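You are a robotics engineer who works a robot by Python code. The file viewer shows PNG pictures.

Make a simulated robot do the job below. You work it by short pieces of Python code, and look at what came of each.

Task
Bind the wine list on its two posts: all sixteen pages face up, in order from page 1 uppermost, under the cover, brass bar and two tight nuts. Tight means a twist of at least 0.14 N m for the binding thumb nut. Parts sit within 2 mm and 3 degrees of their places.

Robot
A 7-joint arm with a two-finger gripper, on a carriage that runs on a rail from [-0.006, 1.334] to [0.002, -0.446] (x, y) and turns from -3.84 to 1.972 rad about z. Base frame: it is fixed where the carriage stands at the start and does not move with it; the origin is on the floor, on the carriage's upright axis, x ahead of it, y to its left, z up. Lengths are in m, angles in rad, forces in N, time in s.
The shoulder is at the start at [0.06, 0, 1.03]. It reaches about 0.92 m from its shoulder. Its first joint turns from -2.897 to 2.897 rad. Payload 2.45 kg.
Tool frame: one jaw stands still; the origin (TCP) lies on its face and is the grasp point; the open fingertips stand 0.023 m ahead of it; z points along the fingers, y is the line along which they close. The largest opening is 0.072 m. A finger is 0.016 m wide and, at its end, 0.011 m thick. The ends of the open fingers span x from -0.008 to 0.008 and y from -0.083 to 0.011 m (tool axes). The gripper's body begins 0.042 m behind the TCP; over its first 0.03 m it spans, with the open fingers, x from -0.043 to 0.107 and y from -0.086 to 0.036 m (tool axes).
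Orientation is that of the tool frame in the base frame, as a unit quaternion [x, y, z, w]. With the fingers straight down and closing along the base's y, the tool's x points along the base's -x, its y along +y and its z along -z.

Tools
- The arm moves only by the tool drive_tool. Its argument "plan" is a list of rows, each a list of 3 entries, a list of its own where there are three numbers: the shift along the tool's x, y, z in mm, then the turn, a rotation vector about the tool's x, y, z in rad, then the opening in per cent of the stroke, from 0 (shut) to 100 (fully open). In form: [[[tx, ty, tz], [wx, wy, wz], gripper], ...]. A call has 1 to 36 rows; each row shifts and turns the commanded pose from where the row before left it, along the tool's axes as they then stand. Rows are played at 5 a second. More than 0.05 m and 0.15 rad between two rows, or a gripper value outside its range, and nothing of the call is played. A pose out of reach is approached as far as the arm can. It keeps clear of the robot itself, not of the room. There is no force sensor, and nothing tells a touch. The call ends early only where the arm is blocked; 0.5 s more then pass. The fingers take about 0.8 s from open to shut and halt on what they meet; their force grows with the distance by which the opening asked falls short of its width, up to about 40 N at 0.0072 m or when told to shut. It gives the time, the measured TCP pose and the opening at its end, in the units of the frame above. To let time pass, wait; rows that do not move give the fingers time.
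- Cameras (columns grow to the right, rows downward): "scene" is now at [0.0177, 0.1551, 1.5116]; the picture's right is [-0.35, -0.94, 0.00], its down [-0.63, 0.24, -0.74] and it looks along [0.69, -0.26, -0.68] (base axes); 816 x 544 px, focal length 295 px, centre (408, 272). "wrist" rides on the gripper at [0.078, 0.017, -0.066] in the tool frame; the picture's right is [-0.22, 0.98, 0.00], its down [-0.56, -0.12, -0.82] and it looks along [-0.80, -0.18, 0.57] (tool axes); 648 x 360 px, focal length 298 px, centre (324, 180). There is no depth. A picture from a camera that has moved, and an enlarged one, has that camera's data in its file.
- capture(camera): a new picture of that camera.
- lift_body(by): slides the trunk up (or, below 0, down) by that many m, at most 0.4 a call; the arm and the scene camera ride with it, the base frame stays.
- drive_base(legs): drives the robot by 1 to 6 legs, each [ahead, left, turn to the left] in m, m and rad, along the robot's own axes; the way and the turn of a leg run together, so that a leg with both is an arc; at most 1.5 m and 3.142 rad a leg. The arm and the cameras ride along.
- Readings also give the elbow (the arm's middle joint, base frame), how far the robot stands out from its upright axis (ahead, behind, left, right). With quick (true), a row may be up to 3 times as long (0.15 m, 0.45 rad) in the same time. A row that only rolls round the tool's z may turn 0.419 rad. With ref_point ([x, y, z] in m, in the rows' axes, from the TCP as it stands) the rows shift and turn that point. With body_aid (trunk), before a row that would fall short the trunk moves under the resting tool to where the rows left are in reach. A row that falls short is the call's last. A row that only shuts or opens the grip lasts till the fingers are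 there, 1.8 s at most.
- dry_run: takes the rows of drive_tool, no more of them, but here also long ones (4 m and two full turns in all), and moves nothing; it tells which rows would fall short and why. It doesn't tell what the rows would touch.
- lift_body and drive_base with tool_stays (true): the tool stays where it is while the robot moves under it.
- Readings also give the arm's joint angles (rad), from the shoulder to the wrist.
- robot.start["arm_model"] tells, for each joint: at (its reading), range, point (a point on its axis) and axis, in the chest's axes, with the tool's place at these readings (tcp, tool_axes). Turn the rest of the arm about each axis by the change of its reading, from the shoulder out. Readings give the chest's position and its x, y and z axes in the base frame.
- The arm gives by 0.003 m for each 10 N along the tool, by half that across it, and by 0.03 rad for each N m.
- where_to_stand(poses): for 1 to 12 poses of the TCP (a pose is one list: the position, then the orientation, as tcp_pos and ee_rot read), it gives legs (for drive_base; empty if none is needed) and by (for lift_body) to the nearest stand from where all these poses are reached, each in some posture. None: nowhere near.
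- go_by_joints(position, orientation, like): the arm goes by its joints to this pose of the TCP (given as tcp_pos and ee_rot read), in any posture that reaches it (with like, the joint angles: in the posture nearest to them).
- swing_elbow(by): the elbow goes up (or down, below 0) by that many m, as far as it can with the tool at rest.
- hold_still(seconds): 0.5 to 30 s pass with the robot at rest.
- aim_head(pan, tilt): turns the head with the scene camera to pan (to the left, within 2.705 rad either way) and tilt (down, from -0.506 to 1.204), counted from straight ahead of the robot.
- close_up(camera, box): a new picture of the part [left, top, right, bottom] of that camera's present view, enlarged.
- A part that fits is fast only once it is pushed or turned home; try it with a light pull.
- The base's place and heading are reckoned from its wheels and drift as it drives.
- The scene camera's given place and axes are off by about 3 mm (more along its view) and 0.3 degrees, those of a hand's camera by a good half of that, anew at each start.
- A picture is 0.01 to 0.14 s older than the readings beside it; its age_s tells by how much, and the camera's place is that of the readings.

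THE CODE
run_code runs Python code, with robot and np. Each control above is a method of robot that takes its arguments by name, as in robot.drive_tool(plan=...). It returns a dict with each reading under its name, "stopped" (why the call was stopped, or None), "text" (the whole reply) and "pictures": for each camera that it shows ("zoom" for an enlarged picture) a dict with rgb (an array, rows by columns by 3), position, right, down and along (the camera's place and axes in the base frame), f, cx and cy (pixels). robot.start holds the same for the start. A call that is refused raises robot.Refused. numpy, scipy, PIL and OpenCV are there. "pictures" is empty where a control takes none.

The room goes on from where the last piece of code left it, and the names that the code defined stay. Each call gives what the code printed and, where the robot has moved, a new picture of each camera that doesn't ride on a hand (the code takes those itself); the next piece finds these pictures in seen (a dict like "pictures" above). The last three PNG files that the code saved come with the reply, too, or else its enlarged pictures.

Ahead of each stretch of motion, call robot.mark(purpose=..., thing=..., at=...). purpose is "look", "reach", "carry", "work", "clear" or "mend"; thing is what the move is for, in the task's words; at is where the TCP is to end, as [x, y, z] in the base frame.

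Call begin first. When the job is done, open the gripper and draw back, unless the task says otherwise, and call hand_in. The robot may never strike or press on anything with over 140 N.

Request:
begin()

```text
The code runs in /workdir/runs/start0.
time_s: 0.0
tcp_pos: [0.1649, -0.3971, 1.1909]
ee_rot: [0.0, 1.0, 0.001, 0.0]
gripper_width: 0.0721
joint angles: [1.525, 0.129, 0.241, 1.733, -0.478, 1.524, -1.723]
elbow: [0.0732, -0.0907, 1.4285]
trunk travel left (down, up): [-0.513, 0.077]
robot x, y, heading: [-0.0009, -0.0046, 0.002]
stands out: [0.223, 0.228, 1.545, 0.657]
chest position: [-0.0002, -0.0002, 1.0303]
chest axes: [[1.0, 0.0, 0.0], [0.0, 1.0, 0.0], [0.0, 0.0, 1.0]]
head pan, tilt: [-0.363, 0.744]
at 0 s; pictures: scene
```

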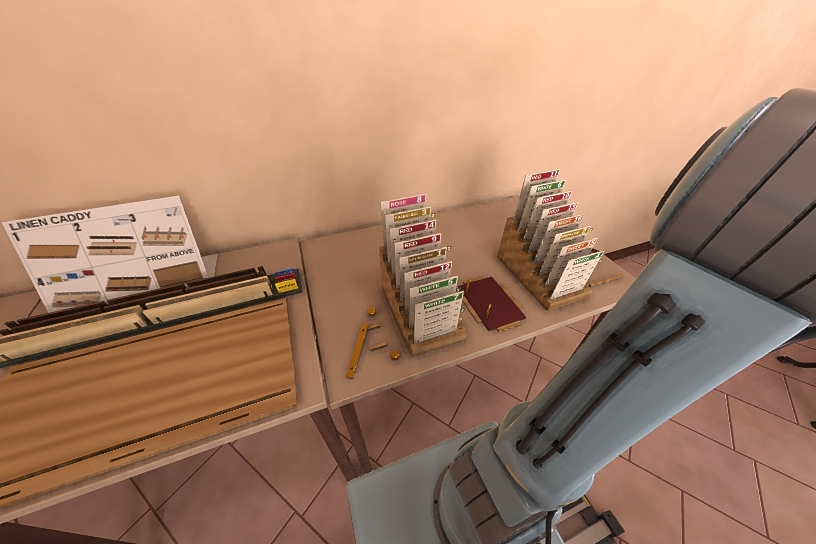

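```python
print(robot.start.keys())
for k,v in robot.start.items():
    if k!='pictures': print(k, v)
from PIL import Image
def save(p,name): Image.fromarray(p['rgb']).save(name)
for i,b in enumerate([[330,170,490,400],[480,150,650,330],[440,250,560,350]]):
    r=robot.close_up(camera='scene',box=b)
    p=r['pictures']['zoom']; print(p['rgb'].shape,{k:v for k,v in p.items() if k!='rgb'})
    save(p,f'z{i}.png')
```

```text
dict_keys(['stopped', 'text', 'time_s', 'tcp_pos', 'ee_rot', 'gripper_width', 'joint angles', 'elbow', 'trunk travel left (down, up)', 'robot x, y, heading', 'stands out', 'chest position', 'chest axes', 'head pan, tilt', 'pictures', 'arm_model'])
stopped None
text time_s: 0.0
tcp_pos: [0.1649, -0.3971, 1.1909]
ee_rot: [0.0, 1.0, 0.001, 0.0]
gripper_width: 0.0721
joint angles: [1.525, 0.129, 0.241, 1.733, -0.478, 1.524, -1.723]
elbow: [0.0732, -0.0907, 1.4285]
trunk travel left (down, up): [-0.513, 0.077]
robot x, y, heading: [-0.0009, -0.0046, 0.002]
stands out: [0.223, 0.228, 1.545, 0.657]
chest position: [-0.0002, -0.0002, 1.0303]
chest axes: [[1.0, 0.0, 0.0], [0.0, 1.0, 0.0], [0.0, 0.0, 1.0]]
head pan, tilt: [-0.363, 0.744]
time_s 0.0
tcp_pos [0.1649, -0.3971, 1.1909]
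ee_rot [0.0, 1.0, 0.001, 0.0]
gripper_width 0.0721
joint angles [1.525, 0.129, 0.241, 1.733, -0.478, 1.524, -1.723]
elbow [0.0732, -0.0907, 1.4285]
trunk travel left (down, up) [-0.513, 0.077]
robot x, y, heading [-0.0009, -0.0046, 0.002]
stands out [0.223, 0.228, 1.545, 0.657]
chest position [-0.0002, -0.0002, 1.0303]
chest axes [[1.0, 0.0, 0.0], [0.0, 1.0, 0.0], [0.0, 0.0, 1.0]]
head pan, tilt [-0.363, 0.744]
arm_model {'at': [1.52542, 0.12968, 0.2412, 1.73364, -0.47752, 1.52455, -1.72229], 'range': [[-2.86234, 2.86234], [-1.46608, 2.05949], [-2.56563, 2.56563], [0.03491, 2.56563], [-2.86234, 2.86234], [-2.86234, 2.86234], [-3.00197, 3.00197]], 'point': [[0.06, 0.0, -0.1684], [0.06, 0.0, 0.0], [0.0607, -0.0157, 0.1207], [0.0732, -0.0888, 0.3977], [0.104, -0.1947, 0.4048], [0.1651, -0.397, 0.3421], [0.1652, -0.397, 0.2721]], 'axis': [[0.0, 0.0, -1.0], [0.999, 0.0454, 0.0], [0.0059, -0.1291, 0.9916], [0.9593, 0.2807, 0.0309], [0.2776, -0.9175, -0.2847], [0.8561, -0.131, -0.5], [0.0002, -0.0001, -1.0]], 'slides': [False, False, False, False, False, False, False], 'tcp': [0.1652, -0.397, 0.1605], 'tool_axes': [[-1.0, 0.0003, -0.0002], [0.0003, 1.0, -0.0001], [0.0002, -0.0001, -1.0]]}
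(544, 816, 3) {'position': array([0.0177, 0.1551, 1.5116]), 'right': array([-0.3544, -0.9351,  0.    ]), 'down': array([-0.6335,  0.2401, -0.7356]), 'along': array([ 0.6878, -0.2607, -0.6775]), 'f': 697.6, 'cx': 403.3, 'cy': 241.3, 'age_s': 0.03}
(544, 816, 3) {'position': array([0.0177, 0.1551, 1.5116]), 'right': array([-0.3544, -0.9351,  0.    ]), 'down': array([-0.6335,  0.2401, -0.7356]), 'along': array([ 0.6878, -0.2607, -0.6775]), 'f': 891.4, 'cx': -66.5, 'cy': 368.7, 'age_s': 0.03}
(544, 816, 3) {'position': array([0.0177, 0.1551, 1.5116]), 'right': array([-0.3544, -0.9351,  0.    ]), 'down': array([-0.6335,  0.2401, -0.7356]), 'along': array([ 0.6878, -0.2607, -0.6775]), 'f': 1604.4, 'cx': -92.5, 'cy': 119.7, 'age_s': 0.03}
at 0 s; pictures: z0.png, z1.png, z2.png
```

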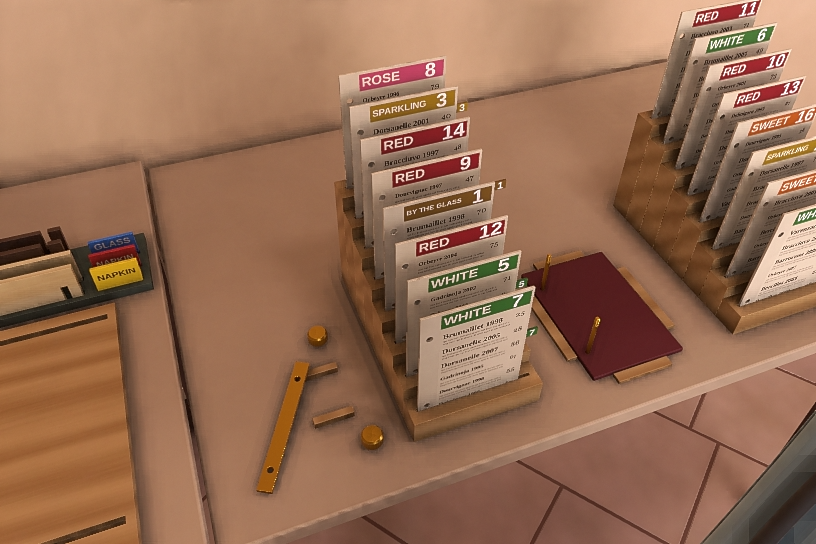

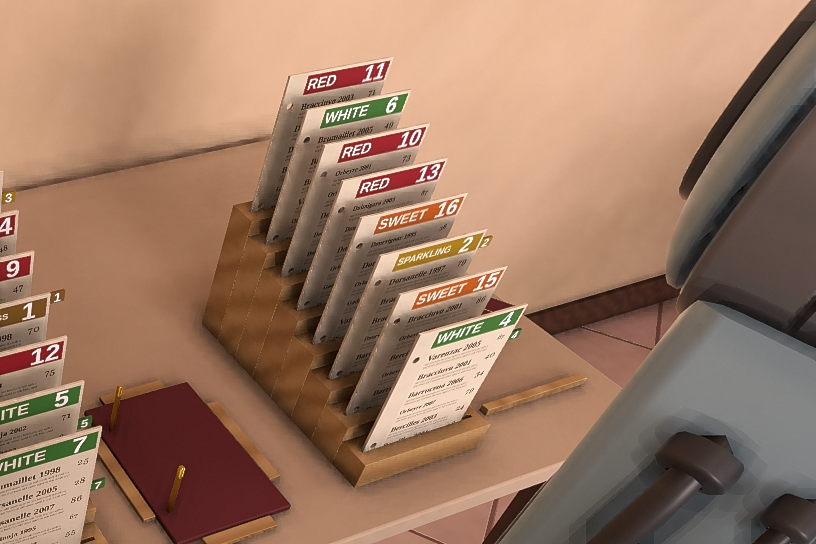

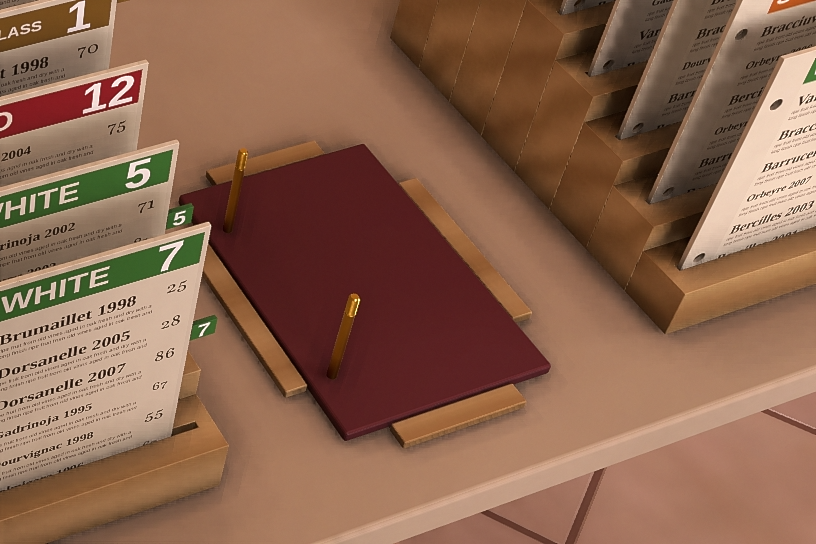

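```python
import pickle
S0=robot.start['pictures']['scene']
shots={}
def zoom(name,cam,box):
    r=robot.close_up(camera=cam,box=box)
    p=r['pictures']['zoom']; shots[name]=p; save(p,name+'.png'); return p
def cap(name,cam):
    r=robot.capture(camera=cam)
    p=r['pictures'][cam]; shots[name]=p; save(p,name+'.png'); return p
zoom('a0','scene',[320,295,440,385])
zoom('a1','scene',[540,230,660,320])
p=cap('w0','wrist'); print({k:v for k,v in p.items() if k!='rgb'})
print({k:v for k,v in S0.items() if k!='rgb'})
```

```text
{'position': array([ 0.0865, -0.3782,  1.2565]), 'right': array([ 0.2176,  0.9761, -0.0012]), 'down': array([ 0.5603, -0.124 ,  0.819 ]), 'along': array([ 0.7992, -0.1789, -0.5739]), 'f': 297.9, 'cx': 324.0, 'cy': 180.0, 'age_s': 0.029}
{'position': array([0.0177, 0.1551, 1.5116]), 'right': array([-0.3544, -0.9351,  0.    ]), 'down': array([-0.6335,  0.2401, -0.7356]), 'along': array([ 0.6878, -0.2607, -0.6775]), 'f': 294.9, 'cx': 408.0, 'cy': 272.0, 'age_s': 0.03}
at 0 s; pictures: a0.png, a1.png, w0.png
```

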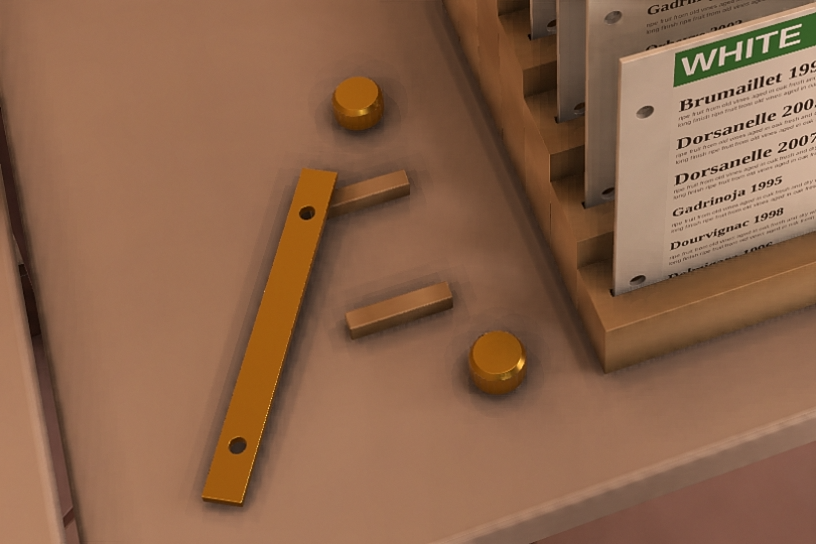

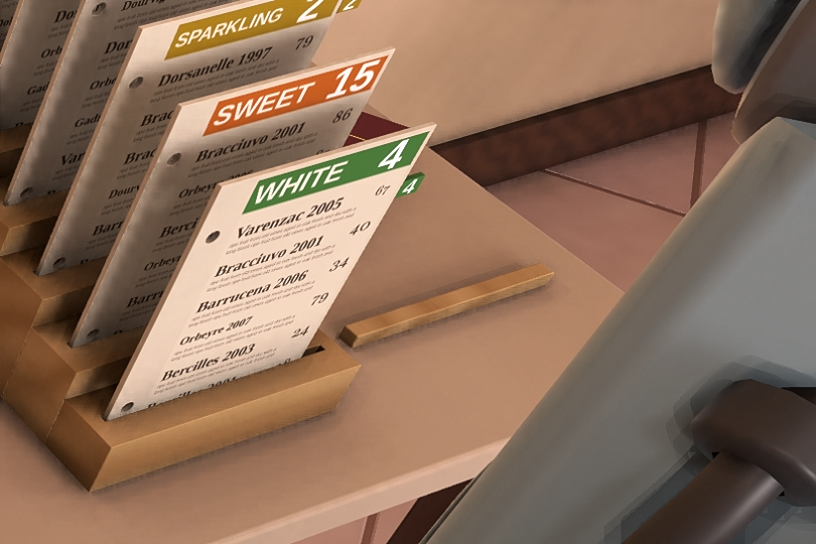

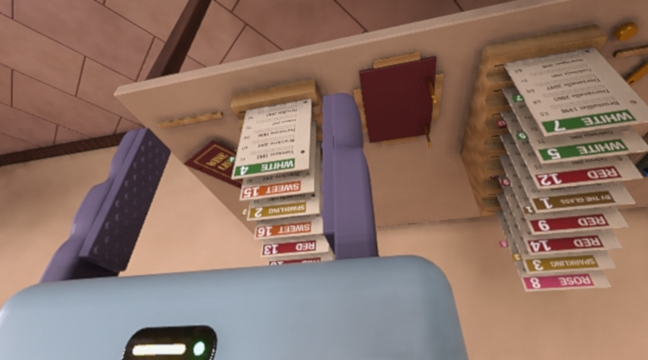

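```python
zoom('w1','wrist',[130,80,330,220])
zoom('w2','wrist',[340,40,480,160])
zoom('w3','wrist',[460,10,648,200])
for n in ['w1','w2','w3']: print(shots[n]['rgb'].shape,{k:v for k,v in shots[n].items() if k!='rgb'})
```

```text
(360, 648, 3) {'position': array([ 0.0865, -0.3782,  1.2565]), 'right': array([ 0.2176,  0.9761, -0.0012]), 'down': array([ 0.5603, -0.124 ,  0.819 ]), 'along': array([ 0.7992, -0.1789, -0.5739]), 'f': 765.9, 'cx': 565.7, 'cy': 257.1, 'age_s': 0.029}
(360, 648, 3) {'position': array([ 0.0865, -0.3782,  1.2565]), 'right': array([ 0.2176,  0.9761, -0.0012]), 'down': array([ 0.5603, -0.124 ,  0.819 ]), 'along': array([ 0.7992, -0.1789, -0.5739]), 'f': 893.6, 'cx': 66.0, 'cy': 420.0, 'age_s': 0.029}
(360, 648, 3) {'position': array([ 0.0865, -0.3782,  1.2565]), 'right': array([ 0.2176,  0.9761, -0.0012]), 'down': array([ 0.5603, -0.124 ,  0.819 ]), 'along': array([ 0.7992, -0.1789, -0.5739]), 'f': 564.4, 'cx': 34.1, 'cy': 322.1, 'age_s': 0.029}
at 0 s; pictures: w1.png, w2.png, w3.png
```

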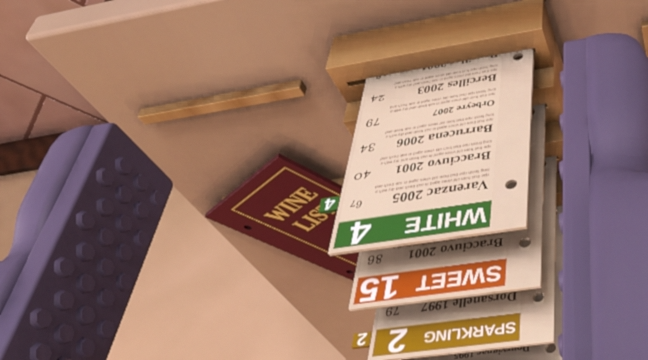

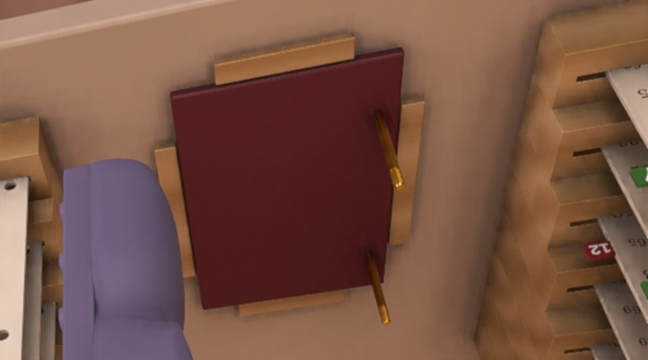

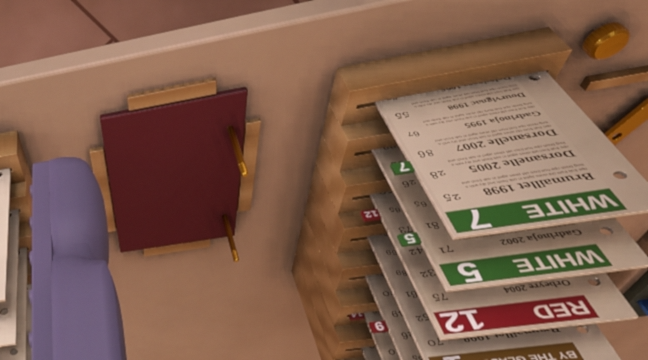

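```python
from scipy.spatial.transform import Rotation as Rot
np.set_printoptions(precision=4,suppress=True,linewidth=150)
def ray(p,u,v):
    if isinstance(p,str): p=shots[p]
    d=p['along']+p['right']*(u-p['cx'])/p['f']+p['down']*(v-p['cy'])/p['f']
    return np.array(p['position']),d/np.linalg.norm(d)
def proj(p,X):
    if isinstance(p,str): p=shots[p]
    d=np.asarray(X)-p['position']; z=d@p['along']
    return np.stack([p['cx']+p['f']*(d@p['right'])/z,p['cy']+p['f']*(d@p['down'])/z],-1)
def tri(*obs):
    A=np.zeros((3,3));b=np.zeros(3);rs=[]
    for o in obs:
        c,d=ray(*o);M=np.eye(3)-np.outer(d,d);A+=M;b+=M@c;rs.append((c,M))
    X=np.linalg.solve(A,b)
    return X,[round(float(np.linalg.norm(M@(X-c))*1000),1) for c,M in rs]
def onz(p,u,v,z):
    c,d=ray(p,u,v);return c+d*(z-c[2])/d[2]
def onplane(p,u,v,P0,n):
    c,d=ray(p,u,v);return c+d*((np.asarray(P0)-c)@n)/(d@n)
zoom('z0','scene',[330,170,490,400]);zoom('z1','scene',[480,150,650,330]);zoom('z2','scene',[440,250,560,350])
pts={
'post near top':[('z2',355,295),('w2',399,186)],
'post near base':[('z2',333,376),('w2',379,113)],
'post far top':[('z2',243,150),('w2',387,322)],
'post far base':[('z2',229,231),('w2',371,251)],
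'base NL':[('z2',345,436),('w2',403,48)],
'base NR':[('z2',550,367),('w2',172,93)],
'base FR':[('z2',363,144),('w2',203,309)],
'p4 TL':[('a1',220,181),('w1',527,226)],
'p4 TR':[('a1',437,123),('w1',330,251)],
'p4 hole top':[('a1',213,237),('w1',511,184)],
'p4 hole bot':[('a1',127,408),('w1',518,57)],
'p15 TL':[('a1',180,103),('w1',541,288)],
'p15 TR':[('a1',395,48),('w1',349,309)],
'p7 TR':[('z2',210,224),('w3',448,239)],
'p7 hole top':[('a0',645,112),('w3',620,175)],
'p7 hole bot':[('a0',638,280),('w3',535,76)],
'p5 TR':[('z2',178,141),('w3',440,290)],
'p12 TR':[('z2',148,61),('w3',437,338)],
'nut near':[('a0',497,352),('w3',607,42)],
'rackR corner top NL':[('a1',98,450),('w1',539,21)],
'rackR corner top NR':[('a1',361,366),('w1',329,61)],
}
for k,o in pts.items(): print(k,*tri(*o))
```

```text
post near top [ 0.4606 -0.2689  0.8594] [3.6, 3.6]
post near base [ 0.4584 -0.2674  0.795 ] [2.9, 2.9]
post far top [ 0.5797 -0.2677  0.86  ] [4.0, 4.0]
post far base [ 0.5758 -0.2663  0.7964] [3.5, 3.5]
base NL [ 0.4231 -0.255   0.7882] [4.1, 4.1]
base NR [ 0.4222 -0.3883  0.79  ] [3.9, 3.9]
base FR [ 0.6175 -0.3887  0.791 ] [3.7, 3.7]
p4 TL [ 0.4413 -0.4821  0.9795] [3.5, 3.5]
p4 TR [ 0.439  -0.6099  0.9795] [3.3, 3.3]
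p4 hole top [ 0.4393 -0.4928  0.9445] [2.4, 2.4]
p4 hole bot [ 0.4395 -0.4926  0.8251] [2.3, 2.3]
p15 TL [ 0.4771 -0.4819  1.    ] [2.5, 2.5]
p15 TR [ 0.476  -0.6113  0.9989] [2.4, 2.4]
p7 TR [ 0.4424 -0.1542  0.9768] [2.2, 2.2]
p7 hole top [ 0.4385 -0.0341  0.9448] [3.1, 3.1]
p7 hole bot [ 0.4377 -0.0342  0.8256] [4.3, 4.3]
p5 TR [ 0.4792 -0.1546  0.9957] [2.8, 2.8]
p12 TR [ 0.5133 -0.1538  1.0173] [3.1, 3.1]
nut near [0.4408 0.0325 0.7972] [5.7, 5.7]
rackR corner top NL [ 0.4304 -0.4751  0.8052] [4.8, 4.8]
rackR corner top NR [ 0.418  -0.6293  0.8232] [4.9, 4.9]
at 0 s; pictures: z0.png, z1.png, z2.png
```

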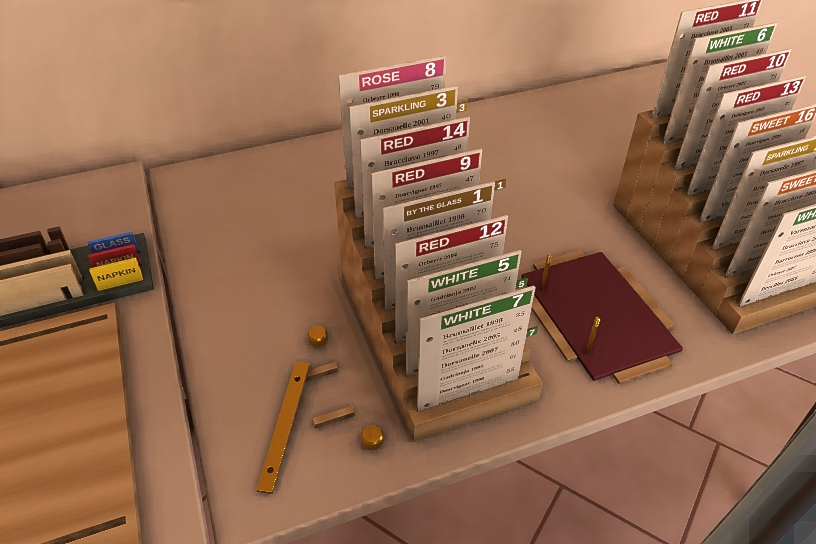

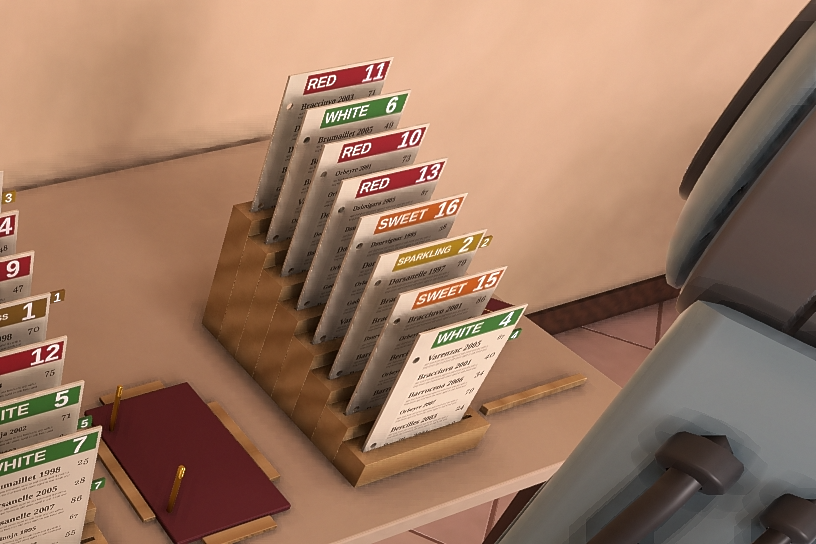

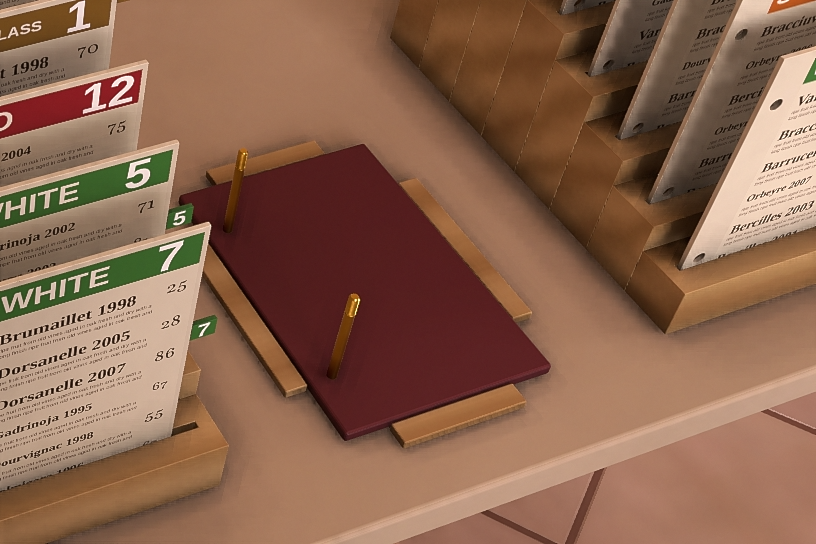

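```python
for k,o in {
'strip L top near':[('a1',353,332),('w1',305,87)],
'strip R top':[('a1',553,272),('w1',139,113)],
'cover corner':[('a1',362,112),('w1',206,215)],
'rackL NR bottom':[('z2',221,485),('w3',336,70)],
}.items(): print(k,*tri(*o))
zt=0.785
for k,o in {'table corner':('w1',27,38),'table front':('w1',170,0),'table right':('w1',360,355),'table right2':('w1',100,110),
 'cover c1':('w1',279,153),'cover c2':('w1',206,216),'cover e':('w1',353,280),'cover e2':('w1',340,185),'cover hole1':('w1',247,228),'cover hole2':('w1',350,272),
 'strip a':('w1',139,113),'strip b':('w1',305,87),'front w2':('w2',0,48),'front w2b':('w2',250,0)}.items(): print(k,onz(*o,zt))
for k,o in {'table front':('z2',320,540),'table front2':('z2',815,362),'table right':('a1',484,186),'table right b':('a1',622,292),'front':('a1',505,435),'strip a':('a1',355,347),'strip b':('a1',552,283),
 'bar h1':('a0',307,212),'bar h2':('a0',237,445),'nut far':('a0',357,105),'nut near':('a0',497,367),'blk1':('a0',352,338),'blk1b':('a0',452,307),'blk2':('a0',409,194),
 'left edge':('a0',78,540),'back':('z0',200,158),'rackL NL':('a0',605,373),'rackR NL':('z2',667,333),'rackR FL':('z1',203,325),'rackR NR':('a1',345,404),'rackL NR':('z2',221,485)}.items(): print(k,onz(*o,zt))
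zoom('w4','wrist',[170,125,260,195])
zoom('a2','scene',[365,185,465,300])
zoom('a3','scene',[620,200,816,420])
```

```text
strip L top near [ 0.4549 -0.6734  0.7996] [4.1, 4.1]
strip R top [ 0.4541 -0.8251  0.7958] [4.1, 4.1]
cover corner [ 0.6557 -0.9159  0.7372] [7.2, 7.2]
rackL NR bottom [ 0.4228 -0.1782  0.7852] [2.3, 2.3]
table corner [ 0.3703 -0.8629  0.785 ]
table front [ 0.3637 -0.7348  0.785 ]
table right [ 0.9034 -0.8376  0.785 ]
table right2 [ 0.4475 -0.8614  0.785 ]
cover c1 [ 0.5283 -0.7414  0.785 ]
cover c2 [ 0.5959 -0.8599  0.785 ]
cover e [ 0.7353 -0.7678  0.785 ]
cover e2 [ 0.581  -0.7078  0.785 ]
cover hole1 [ 0.6226 -0.8309  0.785 ]
cover hole2 [ 0.7197 -0.7639  0.785 ]
strip a [ 0.4577 -0.8316  0.785 ]
strip b [ 0.4614 -0.6801  0.785 ]
front w2 [ 0.3699 -0.481   0.785 ]
front w2b [ 0.372  -0.3387  0.785 ]
table front [ 0.3773 -0.2108  0.785 ]
table front2 [ 0.3786 -0.539   0.785 ]
table right [ 0.5392 -0.8724  0.785 ]
table right b [ 0.438  -0.8685  0.785 ]
front [ 0.3784 -0.7103  0.785 ]
strip a [ 0.4587 -0.6864  0.785 ]
strip b [ 0.4583 -0.8366  0.785 ]
bar h1 [0.5627 0.0918 0.785 ]
bar h2 [0.4511 0.1523 0.785 ]
nut far [0.6198 0.0502 0.785 ]
nut near [0.4472 0.0317 0.785 ]
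blk1 [0.4856 0.09   0.785 ]
blk1b [0.4851 0.0413 0.785 ]
blk2 [0.5553 0.0413 0.785 ]
left edge [0.4318 0.2254 0.785 ]
back [1.0857 0.1343 0.785 ]
rackL NL [ 0.4267 -0.0136  0.785 ]
rackR NL [ 0.4261 -0.4742  0.785 ]
rackR FL [ 0.7106 -0.4738  0.785 ]
rackR NR [ 0.4268 -0.6469  0.785 ]
rackL NR [ 0.4256 -0.1792  0.785 ]
at 0 s; pictures: w4.png, a2.png, a3.png
```

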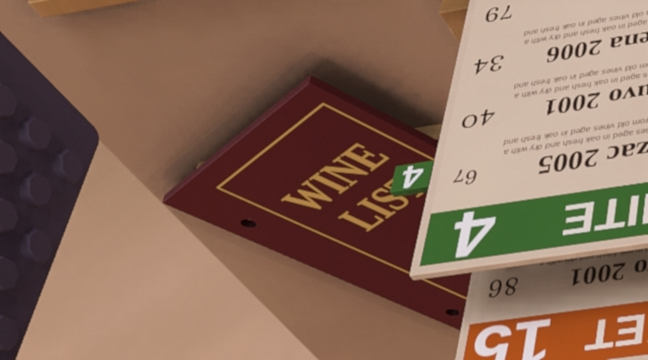

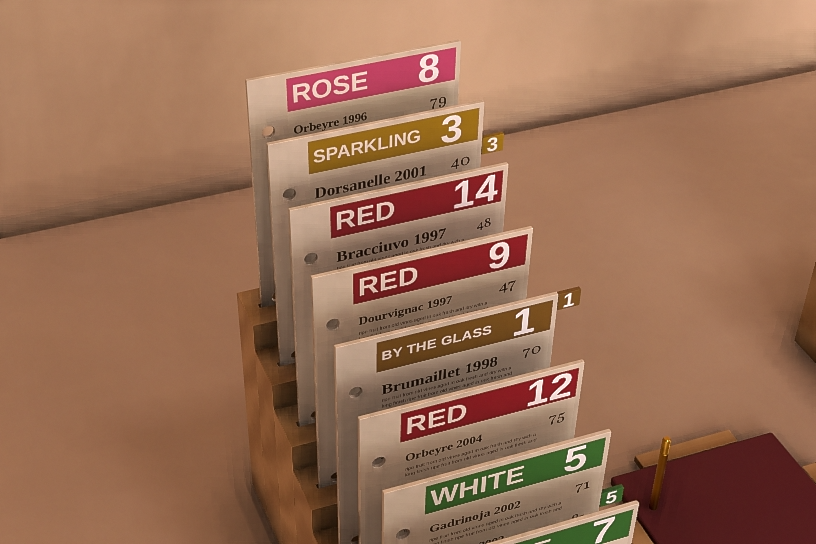

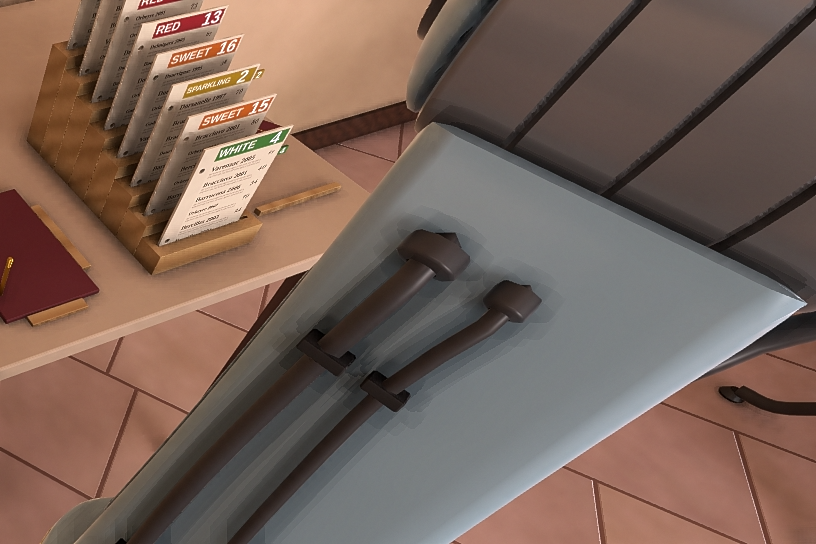

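```python
AM=robot.start['arm_model']
def T_of(R,p):
    T=np.eye(4);T[:3,:3]=R;T[:3,3]=p;return T
def pose(z,y,p):
    z=np.array(z,float);z/=np.linalg.norm(z);y=np.array(y,float);y-=z*(y@z);y/=np.linalg.norm(y)
    return T_of(np.c_[np.cross(y,z),y,z],p)
def Tread(r): return T_of(Rot.from_quat(r['ee_rot']).as_matrix(),r['tcp_pos'])
def p7(T): return [float(v) for v in T[:3,3]]+[float(v) for v in Rot.from_matrix(T[:3,:3]).as_quat()]
def row(A,B,g):
    D=np.linalg.inv(A)@B
    return [[float(v*1000) for v in D[:3,3]],[float(v) for v in Rot.from_matrix(D[:3,:3]).as_rotvec()],float(g)]
T0=Tread(robot.start)
sh=np.array([0,0.44,0])
c20,s20=np.cos(np.radians(20)),np.sin(np.radians(20))
K={'pickR4':pose([0,1,0],[1,0,0],np.array([0.586,-0.61,1.01])+sh),
'pickR7':pose([0,1,0],[1,0,0],np.array([0.694,-0.61,1.08])+sh),
'pickL0':pose([0,1,0],[1,0,0],np.array([0.442,-0.153,0.95])+sh),
'pickL7':pose([0,1,0],[1,0,0],np.array([0.694,-0.153,1.08])+sh),
'st1':pose([1,0,0],[0,0,-1],np.array([0.325,-0.80,0.785])+sh),
'st2':pose([s20,-c20,0],[0,0,-1],np.array([0.339,-0.66,0.785])+sh),
'bind':pose([c20,s20,0],[0,0,-1],np.array([0.42,-0.372,0.85])+sh)}
for k,T in K.items():
    r=robot.dry_run(plan=[row(T0,T,30)]); print(k,r['text'],'\n')
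print(r.keys())
print(robot.where_to_stand(poses=[p7(T_of(T[:3,:3],T[:3,3]-sh)) for T in K.values()])['text'])
for z in (0.3,0.6,0.8,0.86): print(z,onz(S0,347,483,z),onz(S0,497,422,z))
print(onz('a3',730,395,0))
```

```text
pickR4 every row is in reach 

pickR7 every row is in reach 

pickL0 every row is in reach 

pickL7 every row is in reach 

st1 every row is in reach 

st2 would fall short: row 1 (row 1: joint 4 at its end (1 is at the shoulder); short by 0.274 m and 0.925 rad; another posture of the arm reaches the last pose; with body_aid the robot looks for a place from which the rows are in reach) 

bind would fall short: row 1 (row 1: joint 4 at its end (1 is at the shoulder); short by 0.412 m and 1.518 rad; the last pose is in reach with the trunk moved by 0.05 m; with body_aid the robot looks for a place from which the rows are in reach) 

dict_keys(['stopped', 'text', 'would fall short', 'pictures'])
legs: None
by: None
0.3 [0.3275 0.2603 0.3   ] [ 0.3156 -0.3297  0.3   ]
0.6 [0.2508 0.2342 0.6   ] [ 0.2419 -0.2096  0.6   ]
0.8 [0.1997 0.2169 0.8   ] [ 0.1927 -0.1296  0.8   ]
0.86 [0.1843 0.2117 0.86  ] [ 0.1779 -0.1056  0.86  ]
[ 0.1034 -2.1596  0.    ]
at 0 s; pictures: scene
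```

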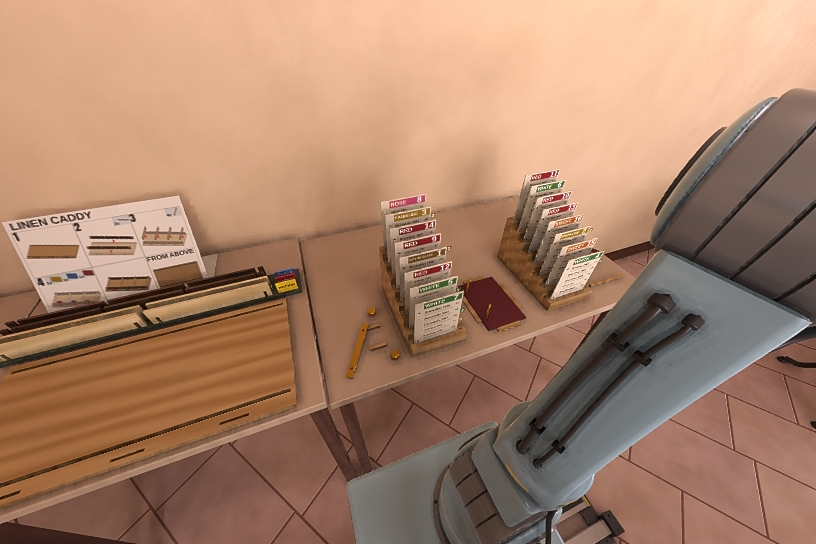

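```python
q0=np.array(AM['at']);QR=np.array(AM['range']);JP=np.array(AM['point']);JA=np.array(AM['axis']);JA/=np.linalg.norm(JA,axis=1)[:,None]
TC0=T_of(Rot.from_matrix(np.array(AM['tool_axes']).T).as_matrix(),AM['tcp'])
def fk(q,full=False):
    T=np.eye(4);P=[];A=[]
    for i in range(7):
        P.append(T[:3,:3]@JP[i]+T[:3,3]);A.append(T[:3,:3]@JA[i])
        R=Rot.from_rotvec(JA[i]*(q[i]-q0[i])).as_matrix()
        T=T@T_of(R,JP[i]-R@JP[i])
    T=T@TC0
    return (T,np.array(P),np.array(A)) if full else T
T,P,A=fk(np.zeros(7),True);print(T,P,A,sep='\n')
for q4 in (0.035,0.3,0.6,2.3,2.565):
    q=np.zeros(7);q[3]=q4;print(q4,np.linalg.norm(fk(q,True)[1][5]-JP[1]))
def w2s(names):
    r=robot.where_to_stand(poses=[p7(T_of(K[n][:3,:3],K[n][:3,3]-sh)) for n in names]);print(names,r['text'].replace('\n',' '))
for n in K: w2s([n])
w2s(['st1','st2','bind']);w2s(['st1','st2','bind','pickL0','pickL7']);w2s(['st1','st2','bind','pickR4'])
```

```text
[[ 1.      0.      0.      0.0601]
 [-0.      1.     -0.0001 -0.    ]
 [-0.      0.0001  1.      0.9116]
 [ 0.      0.      0.      1.    ]]
[[ 0.06    0.     -0.1684]
 [ 0.06    0.      0.    ]
 [ 0.06   -0.      0.1217]
 [ 0.0982  0.      0.4059]
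 [ 0.06    0.      0.5096]
 [ 0.06   -0.0001  0.73  ]
 [ 0.06   -0.      0.8   ]]
[[ 0.      0.     -1.    ]
 [-0.      1.      0.    ]
 [-0.0001  0.      1.    ]
 [-0.      1.      0.    ]
 [ 0.     -0.0001  1.    ]
 [ 0.      0.8659  0.5003]
 [ 0.     -0.0001  1.    ]]
0.035 0.7312655583247569
0.3 0.7333688771820951
0.6 0.7204340997412985
2.3 0.37550010421714414
2.565 0.29161143620396107
['pickR4'] legs: [[0.0021, -0.4433, 0.0]] by: 0.0
['pickR7'] legs: None by: None
['pickL0'] legs: [] by: 0.0
['pickL7'] legs: [[0.0011, -0.2302, 0.0]] by: 0.0
['st1'] legs: [[0.0014, -0.2954, 0.0]] by: 0.0
['st2'] legs: [] by: 0.0
['bind'] legs: [] by: 0.0
['st1', 'st2', 'bind'] legs: [[0.0014, -0.2954, 0.0]] by: 0.0
['st1', 'st2', 'bind', 'pickL0', 'pickL7'] legs: [[0.0014, -0.2954, 0.0]] by: 0.0
['st1', 'st2', 'bind', 'pickR4'] legs: None by: None
at 0 s; pictures: scene
```

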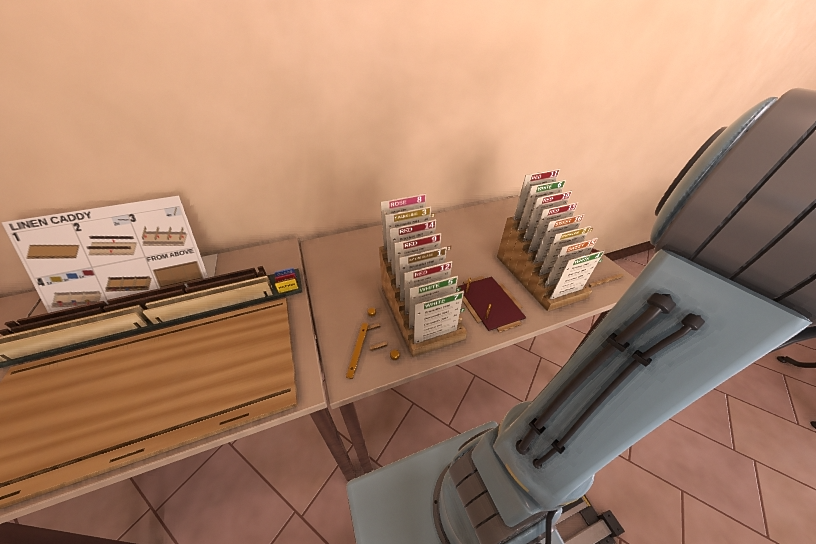

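```python
def Rz(a): return Rot.from_rotvec([0,0,a]).as_matrix()
def chestT(y,hd,h,x=0.0): return T_of(Rz(hd),[x,y,h])
LT=0.1816
def ik_all(Tc,psis):
    """analytic IK in chest frame; psi = elbow swivel (0 up, + to the right seen from the shoulder)"""
    S=np.array([0.06,0,0]);W=Tc[:3,3]-LT*Tc[:3,2];d=W-S;L=np.linalg.norm(d);n=d/L
    a=np.hypot(0.4059,0.0382);b=np.hypot(0.3241,0.0382)
    if L>a+b or L<0.2916: return []
    g=np.arccos((L*L-a*a-b*b)/(2*a*b));q4=g+np.arctan2(0.0382,0.4059)+np.arctan2(0.0382,0.3241)
    up=np.array([0,0,1.])-n*n[2];up/=np.linalg.norm(up);rt=np.cross(n,up)
    l=(a*a-b*b+L*L)/(2*L);r=np.sqrt(a*a-l*l);out=[]
    for ps in psis:
        e=up*np.cos(ps)+rt*np.sin(ps);E=S+n*l+e*r
        y=np.cross(E-S,W-E);y/=np.linalg.norm(y)
        zz=Rot.from_rotvec(-y*np.arctan2(0.0382,0.4059)).apply((E-S)/a);R3=np.c_[np.cross(y,zz),y,zz]
        al,be,ga=Rot.from_matrix(R3).as_euler('ZYZ')
        R4=R3@Rot.from_rotvec([0,q4,0]).as_matrix();Rw=R4.T@Tc[:3,:3]
        cb=Rw[2,2];c6=(cb-0.25)/0.75
        if c6<-1: continue
        for s in (1,-1):
            q6=s*np.arccos(min(1,c6));R6=Rot.from_rotvec(np.array([0,0.8660,0.5])*q6).as_matrix()
            q5=np.arctan2(Rw[1,2],Rw[0,2])-np.arctan2(R6[1,2],R6[0,2]);q5=(q5+np.pi)%(2*np.pi)-np.pi
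            R7=(Rz(q5)@R6).T@Rw;q7=np.arctan2(R7[1,0],R7[0,0])
            out.append((ps,s,np.array([-al,be,ga,q4,q5,q6,q7]),E))
    return out
s=ik_all(TC0,[0.2]);print([(x[2],np.abs(fk(x[2])-TC0).max()) for x in s])
KW={k:T_of(T[:3,:3],T[:3,3]-sh) for k,T in K.items()}
def margin(q): return np.min(np.minimum(q-QR[:,0],QR[:,1]-q))
for (y,hd,h) in [(-0.446,0,1.107),(-0.446,-0.8,1.107),(-0.446,-0.8,1.05)]:
    C=chestT(y,hd,h);print('====',y,hd,h)
    for k,T in KW.items():
        print(k)
        for ps,s,q,E in ik_all(np.linalg.inv(C)@T,np.radians([-60,-30,0,30,45,60,75,90])):
            if margin(q)>0.03: print('  ',round(np.degrees(ps)),s,q.round(2),(C@np.r_[E,1])[:3].round(2))
```

```text
-0.34] [ 0.43 -0.6   1.14]
   75 1 [-0.35  1.61  1.14  2.03  1.37  0.43 -0.25] [ 0.42 -0.64  1.07]
   90 1 [-0.28  1.8   1.3   2.03  1.1   0.16  0.07] [ 0.4  -0.65  1.01]
pickL7
   -60 1 [-1.44  1.38 -1.08  1.05  1.74  2.35  0.37] [ 0.38 -0.28  1.17]
   -60 -1 [-1.44  1.38 -1.08  1.05  0.35 -2.35 -1.02] [ 0.38 -0.28  1.17]
   -30 1 [-1.27  1.21 -0.56  1.05  1.46  2.03  0.35] [ 0.4  -0.33  1.22]
   -30 -1 [-1.27  1.21 -0.56  1.05 -0.32 -2.03 -1.43] [ 0.4  -0.33  1.22]
   0 1 [-1.03  1.15 -0.    1.05  1.21  1.66  0.43] [ 0.42 -0.4   1.24]
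   0 -1 [-1.03  1.15 -0.    1.05 -0.93 -1.66 -1.71] [ 0.42 -0.4   1.24]
   30 1 [-0.79  1.21  0.56  1.05  0.9   1.29  0.6 ] [ 0.43 -0.47  1.22]
   30 -1 [-0.79  1.21  0.56  1.05 -1.52 -1.29 -1.83] [ 0.43 -0.47  1.22]
   45 1 [-0.7   1.29  0.83  1.05  0.7   1.13  0.72] [ 0.44 -0.5   1.2 ]
   45 -1 [-0.7   1.29  0.83  1.05 -1.83 -1.13 -1.81] [ 0.44 -0.5   1.2 ]
   60 1 [-0.63  1.38  1.08  1.05  0.45  1.    0.88] [ 0.44 -0.53  1.17]
   60 -1 [-0.63  1.38  1.08  1.05 -2.16 -1.   -1.73] [ 0.44 -0.53  1.17]
   75 1 [-0.58  1.49  1.32  1.05  0.14  0.91  1.08] [ 0.45 -0.54  1.13]
   75 -1 [-0.58  1.49  1.32  1.05 -2.52 -0.91 -1.59] [ 0.45 -0.54  1.13]
   90 1 [-0.57  1.61  1.55  1.05 -0.22  0.87  1.29] [ 0.45 -0.55  1.09]
st1
   0 1 [0.46 1.49 0.   2.02 1.16 2.07 0.52] [ 0.17 -0.88  1.1 ]
   0 -1 [ 0.46  1.49  0.    2.02 -0.57 -2.07 -1.22] [ 0.17 -0.88  1.1 ]
   30 1 [0.84 1.56 0.36 2.02 1.25 1.44 0.72] [ 0.03 -0.9   1.07]
   30 -1 [ 0.84  1.56  0.36  2.02 -1.06 -1.44 -1.6 ] [ 0.03 -0.9   1.07]
   45 1 [1.02 1.65 0.53 2.02 1.26 1.14 0.81] [-0.04 -0.88  1.04]
   45 -1 [ 1.02  1.65  0.53  2.02 -1.27 -1.14 -1.72] [-0.04 -0.88  1.04]
   60 1 [1.18 1.76 0.68 2.02 1.22 0.85 0.91] [-0.09 -0.86  1.  ]
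   60 -1 [ 1.18  1.76  0.68  2.02 -1.47 -0.85 -1.78] [-0.09 -0.86  1.  ]
   75 1 [1.33 1.9  0.81 2.02 1.12 0.58 1.08] [-0.14 -0.82  0.95]
   75 -1 [ 1.33  1.9   0.81  2.02 -1.72 -0.58 -1.77] [-0.14 -0.82  0.95]
st2
   -60 1 [-1.6   1.82 -0.56  2.22 -1.83  0.92  2.11] [ 0.33 -0.23  0.97]
   -60 -1 [-1.6   1.82 -0.56  2.22  1.8  -0.92 -0.54] [ 0.33 -0.23  0.97]
   -30 1 [-1.21  1.65 -0.3   2.22 -2.16  1.54  1.86] [ 0.41 -0.34  1.04]
   -30 -1 [-1.21  1.65 -0.3   2.22  1.88 -1.54 -0.38] [ 0.41 -0.34  1.04]
   0 1 [-0.8   1.58  0.    2.22 -2.65  2.23  1.41] [ 0.45 -0.49  1.06]
   0 -1 [-0.8   1.58  0.    2.22  2.09 -2.23 -0.14] [ 0.45 -0.49  1.06]
bind
   -60 -1 [-1.88  1.73 -0.6   2.43  1.76 -2.56  0.57] [ 0.25 -0.15  1.01]
   45 1 [-0.43  1.62  0.47  2.43  1.36  2.6  -0.43] [ 0.42 -0.62  1.05]
   45 -1 [-0.43  1.62  0.47  2.43  0.35 -2.6  -1.44] [ 0.42 -0.62  1.05]
   60 1 [-0.24  1.73  0.6   2.43  1.52  2.25 -0.37] [ 0.39 -0.68  1.01]
   60 -1 [-0.24  1.73  0.6   2.43 -0.   -2.25 -1.89] [ 0.39 -0.68  1.01]
   75 1 [-0.06  1.86  0.7   2.43  1.64  1.95 -0.37] [ 0.34 -0.73  0.96]
   75 -1 [-0.06  1.86  0.7   2.43 -0.23 -1.95 -2.24] [ 0.34 -0.73  0.96]
   90 1 [ 0.11  2.01  0.79  2.43  1.75  1.68 -0.41] [ 0.28 -0.75  0.91]
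   90 -1 [ 0.11  2.01  0.79  2.43 -0.38 -1.68 -2.54] [ 0.28 -0.75  0.91]
==== -0.446 -0.8 1.05
pickR4
   0 1 [-0.29  1.05  0.    1.33  0.23  2.47 -0.26] [ 0.37 -0.67  1.22]
   0 -1 [-0.29  1.05  0.    1.33 -0.99 -2.47 -1.49] [ 0.37 -0.67  1.22]
   30 1 [0.02 1.13 0.58 1.33 0.19 1.97 0.24] [ 0.32 -0.75  1.19]
   30 -1 [ 0.02  1.13  0.58  1.33 -1.66 -1.97 -1.61] [ 0.32 -0.75  1.19]
   45 1 [0.13 1.23 0.85 1.33 0.08 1.8  0.45] [ 0.3  -0.79  1.16]
   45 -1 [ 0.13  1.23  0.85  1.33 -1.94 -1.8  -1.56] [ 0.3  -0.79  1.16]
   60 1 [ 0.22  1.35  1.09  1.33 -0.08  1.68  0.66] [ 0.28 -0.81  1.12]
   60 -1 [ 0.22  1.35  1.09  1.33 -2.2  -1.68 -1.46] [ 0.28 -0.81  1.12]
   75 1 [ 0.27  1.48  1.32  1.33 -0.28  1.61  0.86] [ 0.27 -0.83  1.08]
   75 -1 [ 0.27  1.48  1.32  1.33 -2.46 -1.61 -1.32] [ 0.27 -0.83  1.08]
   90 1 [ 0.29  1.62  1.54  1.33 -0.5   1.59  1.05] [ 0.26 -0.83  1.03]
   90 -1 [ 0.29  1.62  1.54  1.33 -2.7  -1.59 -1.15] [ 0.26 -0.83  1.03]
pickR7
   0 1 [-0.37  1.26 -0.    0.61  0.35  2.63  0.16] [ 0.4  -0.66  1.14]
   0 -1 [-0.37  1.26 -0.    0.61 -0.62 -2.63 -0.81] [ 0.4  -0.66  1.14]
   30 1 [-0.23  1.3   0.55  0.61  0.12  2.3   0.47] [ 0.39 -0.69  1.13]
   30 -1 [-0.23  1.3   0.55  0.61 -1.34 -2.3  -0.99] [ 0.39 -0.69  1.13]
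   45 1 [-0.17  1.34  0.81  0.61 -0.04  2.19  0.6 ] [ 0.38 -0.7   1.12]
   45 -1 [-0.17  1.34  0.81  0.61 -1.64 -2.19 -1.  ] [ 0.38 -0.7   1.12]
   60 1 [-0.13  1.4   1.07  0.61 -0.23  2.11  0.72] [ 0.38 -0.71  1.1 ]
   60 -1 [-0.13  1.4   1.07  0.61 -1.92 -2.11 -0.97] [ 0.38 -0.71  1.1 ]
   75 1 [-0.1   1.46  1.33  0.61 -0.44  2.07  0.83] [ 0.38 -0.72  1.09]
   75 -1 [-0.1   1.46  1.33  0.61 -2.19 -2.07 -0.92] [ 0.38 -0.72  1.09]
   90 1 [-0.09  1.53  1.58  0.61 -0.67  2.05  0.92] [ 0.38 -0.72  1.07]
   90 -1 [-0.09  1.53  1.58  0.61 -2.44 -2.05 -0.84] [ 0.38 -0.72  1.07]
pickL0
   -30 1 [-1.63  1.04 -0.6   2.08  1.14  2.56 -0.67] [ 0.3  -0.23  1.23]
   -30 -1 [-1.63  1.04 -0.6   2.08  0.05 -2.56 -1.76] [ 0.3  -0.23  1.23]
   0 1 [-1.17  0.92  0.    2.08  1.35  1.84 -0.45] [ 0.36 -0.36  1.27]
   0 -1 [-1.17  0.92  0.    2.08 -0.62 -1.84 -2.43] [ 0.36 -0.36  1.27]
   30 1 [-0.71  1.04  0.6   2.08  1.44  1.24 -0.36] [ 0.41 -0.5   1.23]
   30 -1 [-0.71  1.04  0.6   2.08 -1.01 -1.24 -2.81] [ 0.41 -0.5   1.23]
   45 1 [-0.54  1.17  0.84  2.08  1.47  0.95 -0.32] [ 0.42 -0.56  1.18]
   45 -1 [-0.54  1.17  0.84  2.08 -1.17 -0.95 -2.96] [ 0.42 -0.56  1.18]
   60 1 [-0.41  1.34  1.05  2.08  1.49  0.66 -0.29] [ 0.42 -0.61  1.13]
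   75 1 [-0.33  1.52  1.23  2.08  1.51  0.38 -0.25] [ 0.42 -0.64  1.06]
   90 1 [-0.28  1.72  1.39  2.08  1.43  0.1  -0.13] [ 0.41 -0.66  0.98]
pickL7
   -60 1 [-1.45  1.3  -1.11  1.05  1.73  2.34  0.45] [ 0.38 -0.28  1.14]
   -60 -1 [-1.45  1.3  -1.11  1.05  0.33 -2.34 -0.95] [ 0.38 -0.28  1.14]
   -30 1 [-1.28  1.13 -0.59  1.05  1.46  2.02  0.44] [ 0.39 -0.33  1.19]
   -30 -1 [-1.28  1.13 -0.59  1.05 -0.35 -2.02 -1.36] [ 0.39 -0.33  1.19]
   0 1 [-1.03  1.06  0.    1.05  1.2   1.64  0.52] [ 0.4  -0.4   1.21]
   0 -1 [-1.03  1.06  0.    1.05 -0.96 -1.64 -1.63] [ 0.4  -0.4   1.21]
   30 1 [-0.78  1.13  0.59  1.05  0.89  1.28  0.69] [ 0.42 -0.47  1.19]
   30 -1 [-0.78  1.13  0.59  1.05 -1.54 -1.28 -1.74] [ 0.42 -0.47  1.19]
   45 1 [-0.69  1.21  0.86  1.05  0.68  1.12  0.82] [ 0.43 -0.5   1.17]
   45 -1 [-0.69  1.21  0.86  1.05 -1.85 -1.12 -1.72] [ 0.43 -0.5   1.17]
   60 1 [-0.62  1.3   1.11  1.05  0.43  0.99  0.98] [ 0.44 -0.53  1.14]
   60 -1 [-0.62  1.3   1.11  1.05 -2.19 -0.99 -1.63] [ 0.44 -0.53  1.14]
   75 1 [-0.58  1.41  1.36  1.05  0.11  0.9   1.18] [ 0.44 -0.54  1.11]
   75 -1 [-0.58  1.41  1.36  1.05 -2.55 -0.9  -1.48] [ 0.44 -0.54  1.11]
   90 1 [-0.57  1.53  1.59  1.05 -0.24  0.87  1.4 ] [ 0.45 -0.55  1.07]
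st1
   0 1 [ 0.46  1.35 -0.    2.15  1.17  2.07  0.53] [ 0.17 -0.87  1.1 ]
   0 -1 [ 0.46  1.35 -0.    2.15 -0.57 -2.07 -1.21] [ 0.17 -0.87  1.1 ]
   30 1 [0.86 1.43 0.4  2.15 1.31 1.41 0.72] [ 0.02 -0.9   1.07]
   30 -1 [ 0.86  1.43  0.4   2.15 -1.03 -1.41 -1.61] [ 0.02 -0.9   1.07]
   45 1 [1.04 1.53 0.58 2.15 1.34 1.11 0.79] [-0.05 -0.89  1.03]
   45 -1 [ 1.04  1.53  0.58  2.15 -1.2  -1.11 -1.75] [-0.05 -0.89  1.03]
   60 1 [1.21 1.66 0.74 2.15 1.35 0.81 0.87] [-0.1  -0.86  0.99]
   60 -1 [ 1.21  1.66  0.74  2.15 -1.36 -0.81 -1.85] [-0.1  -0.86  0.99]
   75 1 [1.35 1.8  0.88 2.15 1.33 0.52 0.97] [-0.15 -0.83  0.93]
   75 -1 [ 1.35  1.8   0.88  2.15 -1.55 -0.52 -1.9 ] [-0.15 -0.83  0.93]
   90 1 [1.48 1.97 1.   2.15 1.15 0.24 1.23] [-0.17 -0.79  0.87]
   90 -1 [ 1.48  1.97  1.    2.15 -1.87 -0.24 -1.79] [-0.17 -0.79  0.87]
st2
   -60 1 [-1.61  1.72 -0.62  2.37 -1.96  0.9   2.2 ] [ 0.33 -0.22  0.96]
   -60 -1 [-1.61  1.72 -0.62  2.37  1.65 -0.9  -0.47] [ 0.33 -0.22  0.96]
   -30 1 [-1.22  1.52 -0.34  2.37 -2.21  1.53  1.89] [ 0.42 -0.33  1.03]
   -30 -1 [-1.22  1.52 -0.34  2.37  1.83 -1.53 -0.36] [ 0.42 -0.33  1.03]
   0 1 [-0.8   1.45  0.    2.37 -2.65  2.24  1.41] [ 0.45 -0.49  1.06]
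   0 -1 [-0.8   1.45  0.    2.37  2.09 -2.24 -0.13] [ 0.45 -0.49  1.06]
bind
at 0 s; pictures: none, as the robot has not moved
```

```python
for (y,hd,h) in [(-0.15,0,1.03),(-0.20,0,1.03),(-0.25,0,1.03),(-0.446,0,1.03)]:
    C=chestT(y,hd,h);print('====',y,hd,h)
    for k,T in KW.items():
        if (y<-0.4)!=(k[:5]=='pickR') and k!='st1': continue
        for ps,s,q,E in ik_all(np.linalg.inv(C)@T,np.radians([0])):
            print('  ',k,s,q.round(2),(C@np.r_[E,1])[:3].round(2))
```

```text
==== -0.15 0 1.03
   pickL0 1 [ 0.45  0.87  0.    2.11  0.46  2.01 -0.52] [ 0.36 -0.3   1.26]
   pickL0 -1 [ 0.45  0.87  0.    2.11 -1.35 -2.01 -2.33] [ 0.36 -0.3   1.26]
   pickL7 1 [0.28 1.01 0.   1.11 0.59 2.28 0.18] [ 0.41 -0.25  1.22]
   pickL7 -1 [ 0.28  1.01  0.    1.11 -0.89 -2.28 -1.3 ] [ 0.41 -0.25  1.22]
   st1 1 [ 1.44  1.56 -0.    0.83  1.11  1.79  1.76] [ 0.11 -0.55  1.  ]
   st1 -1 [ 1.44  1.56 -0.    0.83 -0.92 -1.79 -0.27] [ 0.11 -0.55  1.  ]
   st2 1 [ 1.    1.28 -0.    1.97  2.67  2.06  0.9 ] [ 0.28 -0.49  1.11]
   st2 -1 [ 1.    1.28 -0.    1.97  0.92 -2.06 -0.85] [ 0.28 -0.49  1.11]
   bind 1 [0.98 1.12 0.   2.27 1.15 1.99 0.68] [ 0.27 -0.47  1.17]
   bind -1 [ 0.98  1.12  0.    2.27 -0.68 -1.99 -1.15] [ 0.27 -0.47  1.17]
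==== -0.2 0 1.03
   pickL0 1 [ 0.34  0.85 -0.    2.18  0.59  1.96 -0.54] [ 0.37 -0.31  1.27]
   pickL0 -1 [ 0.34  0.85 -0.    2.18 -1.27 -1.96 -2.39] [ 0.37 -0.31  1.27]
   pickL7 1 [ 0.21  0.97 -0.    1.18  0.7   2.17  0.22] [ 0.41 -0.27  1.23]
   pickL7 -1 [ 0.21  0.97 -0.    1.18 -0.93 -2.17 -1.41] [ 0.41 -0.27  1.23]
   st1 1 [1.43 1.44 0.   1.16 1.12 1.81 1.53] [ 0.12 -0.6   1.04]
   st1 -1 [ 1.43  1.44  0.    1.16 -0.88 -1.81 -0.47] [ 0.12 -0.6   1.04]
   st2 1 [0.93 1.28 0.   2.09 2.63 2.25 0.83] [ 0.3  -0.52  1.11]
   st2 -1 [ 0.93  1.28  0.    2.09  1.11 -2.25 -0.69] [ 0.3  -0.52  1.11]
   bind 1 [0.89 1.14 0.   2.38 1.17 2.09 0.5 ] [ 0.3  -0.5   1.17]
   bind -1 [ 0.89  1.14  0.    2.38 -0.55 -2.09 -1.22] [ 0.3  -0.5   1.17]
==== -0.25 0 1.03
   pickL0 1 [ 0.22  0.85  0.    2.22  0.73  1.93 -0.55] [ 0.38 -0.32  1.27]
   pickL0 -1 [ 0.22  0.85  0.    2.22 -1.16 -1.93 -2.44] [ 0.38 -0.32  1.27]
   pickL7 1 [ 0.13  0.95 -0.    1.23  0.8   2.07  0.26] [ 0.41 -0.3   1.23]
   pickL7 -1 [ 0.13  0.95 -0.    1.23 -0.95 -2.07 -1.49] [ 0.41 -0.3   1.23]
   st1 1 [1.42 1.37 0.   1.41 1.13 1.84 1.35] [ 0.12 -0.65  1.07]
   st1 -1 [ 1.42  1.37  0.    1.41 -0.85 -1.84 -0.63] [ 0.12 -0.65  1.07]
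   st2 1 [0.83 1.3  0.   2.2  2.61 2.45 0.77] [ 0.33 -0.55  1.1 ]
   st2 -1 [ 0.83  1.3   0.    2.2   1.35 -2.45 -0.49] [ 0.33 -0.55  1.1 ]
   bind 1 [ 0.77  1.17 -0.    2.48  1.17  2.24  0.3 ] [ 0.34 -0.52  1.15]
   bind -1 [ 0.77  1.17 -0.    2.48 -0.37 -2.24 -1.24] [ 0.34 -0.52  1.15]
==== -0.446 0 1.03
   pickR4 1 [ 0.58  1.03  0.    1.3   0.07  2.61 -0.35] [ 0.37 -0.65  1.21]
   pickR4 -1 [ 0.58  1.03  0.    1.3  -0.92 -2.61 -1.34] [ 0.37 -0.65  1.21]
   pickR7 1 [0.5  1.26 0.   0.55 0.17 2.84 0.03] [ 0.41 -0.64  1.12]
   pickR7 -1 [ 0.5   1.26  0.    0.55 -0.42 -2.84 -0.56] [ 0.41 -0.64  1.12]
   st1 1 [1.34 1.28 0.   2.09 1.14 1.99 0.69] [ 0.15 -0.84  1.11]
   st1 -1 [ 1.34  1.28  0.    2.09 -0.69 -1.99 -1.14] [ 0.15 -0.84  1.11]
at 0 s; pictures: none, as the robot has not moved
```

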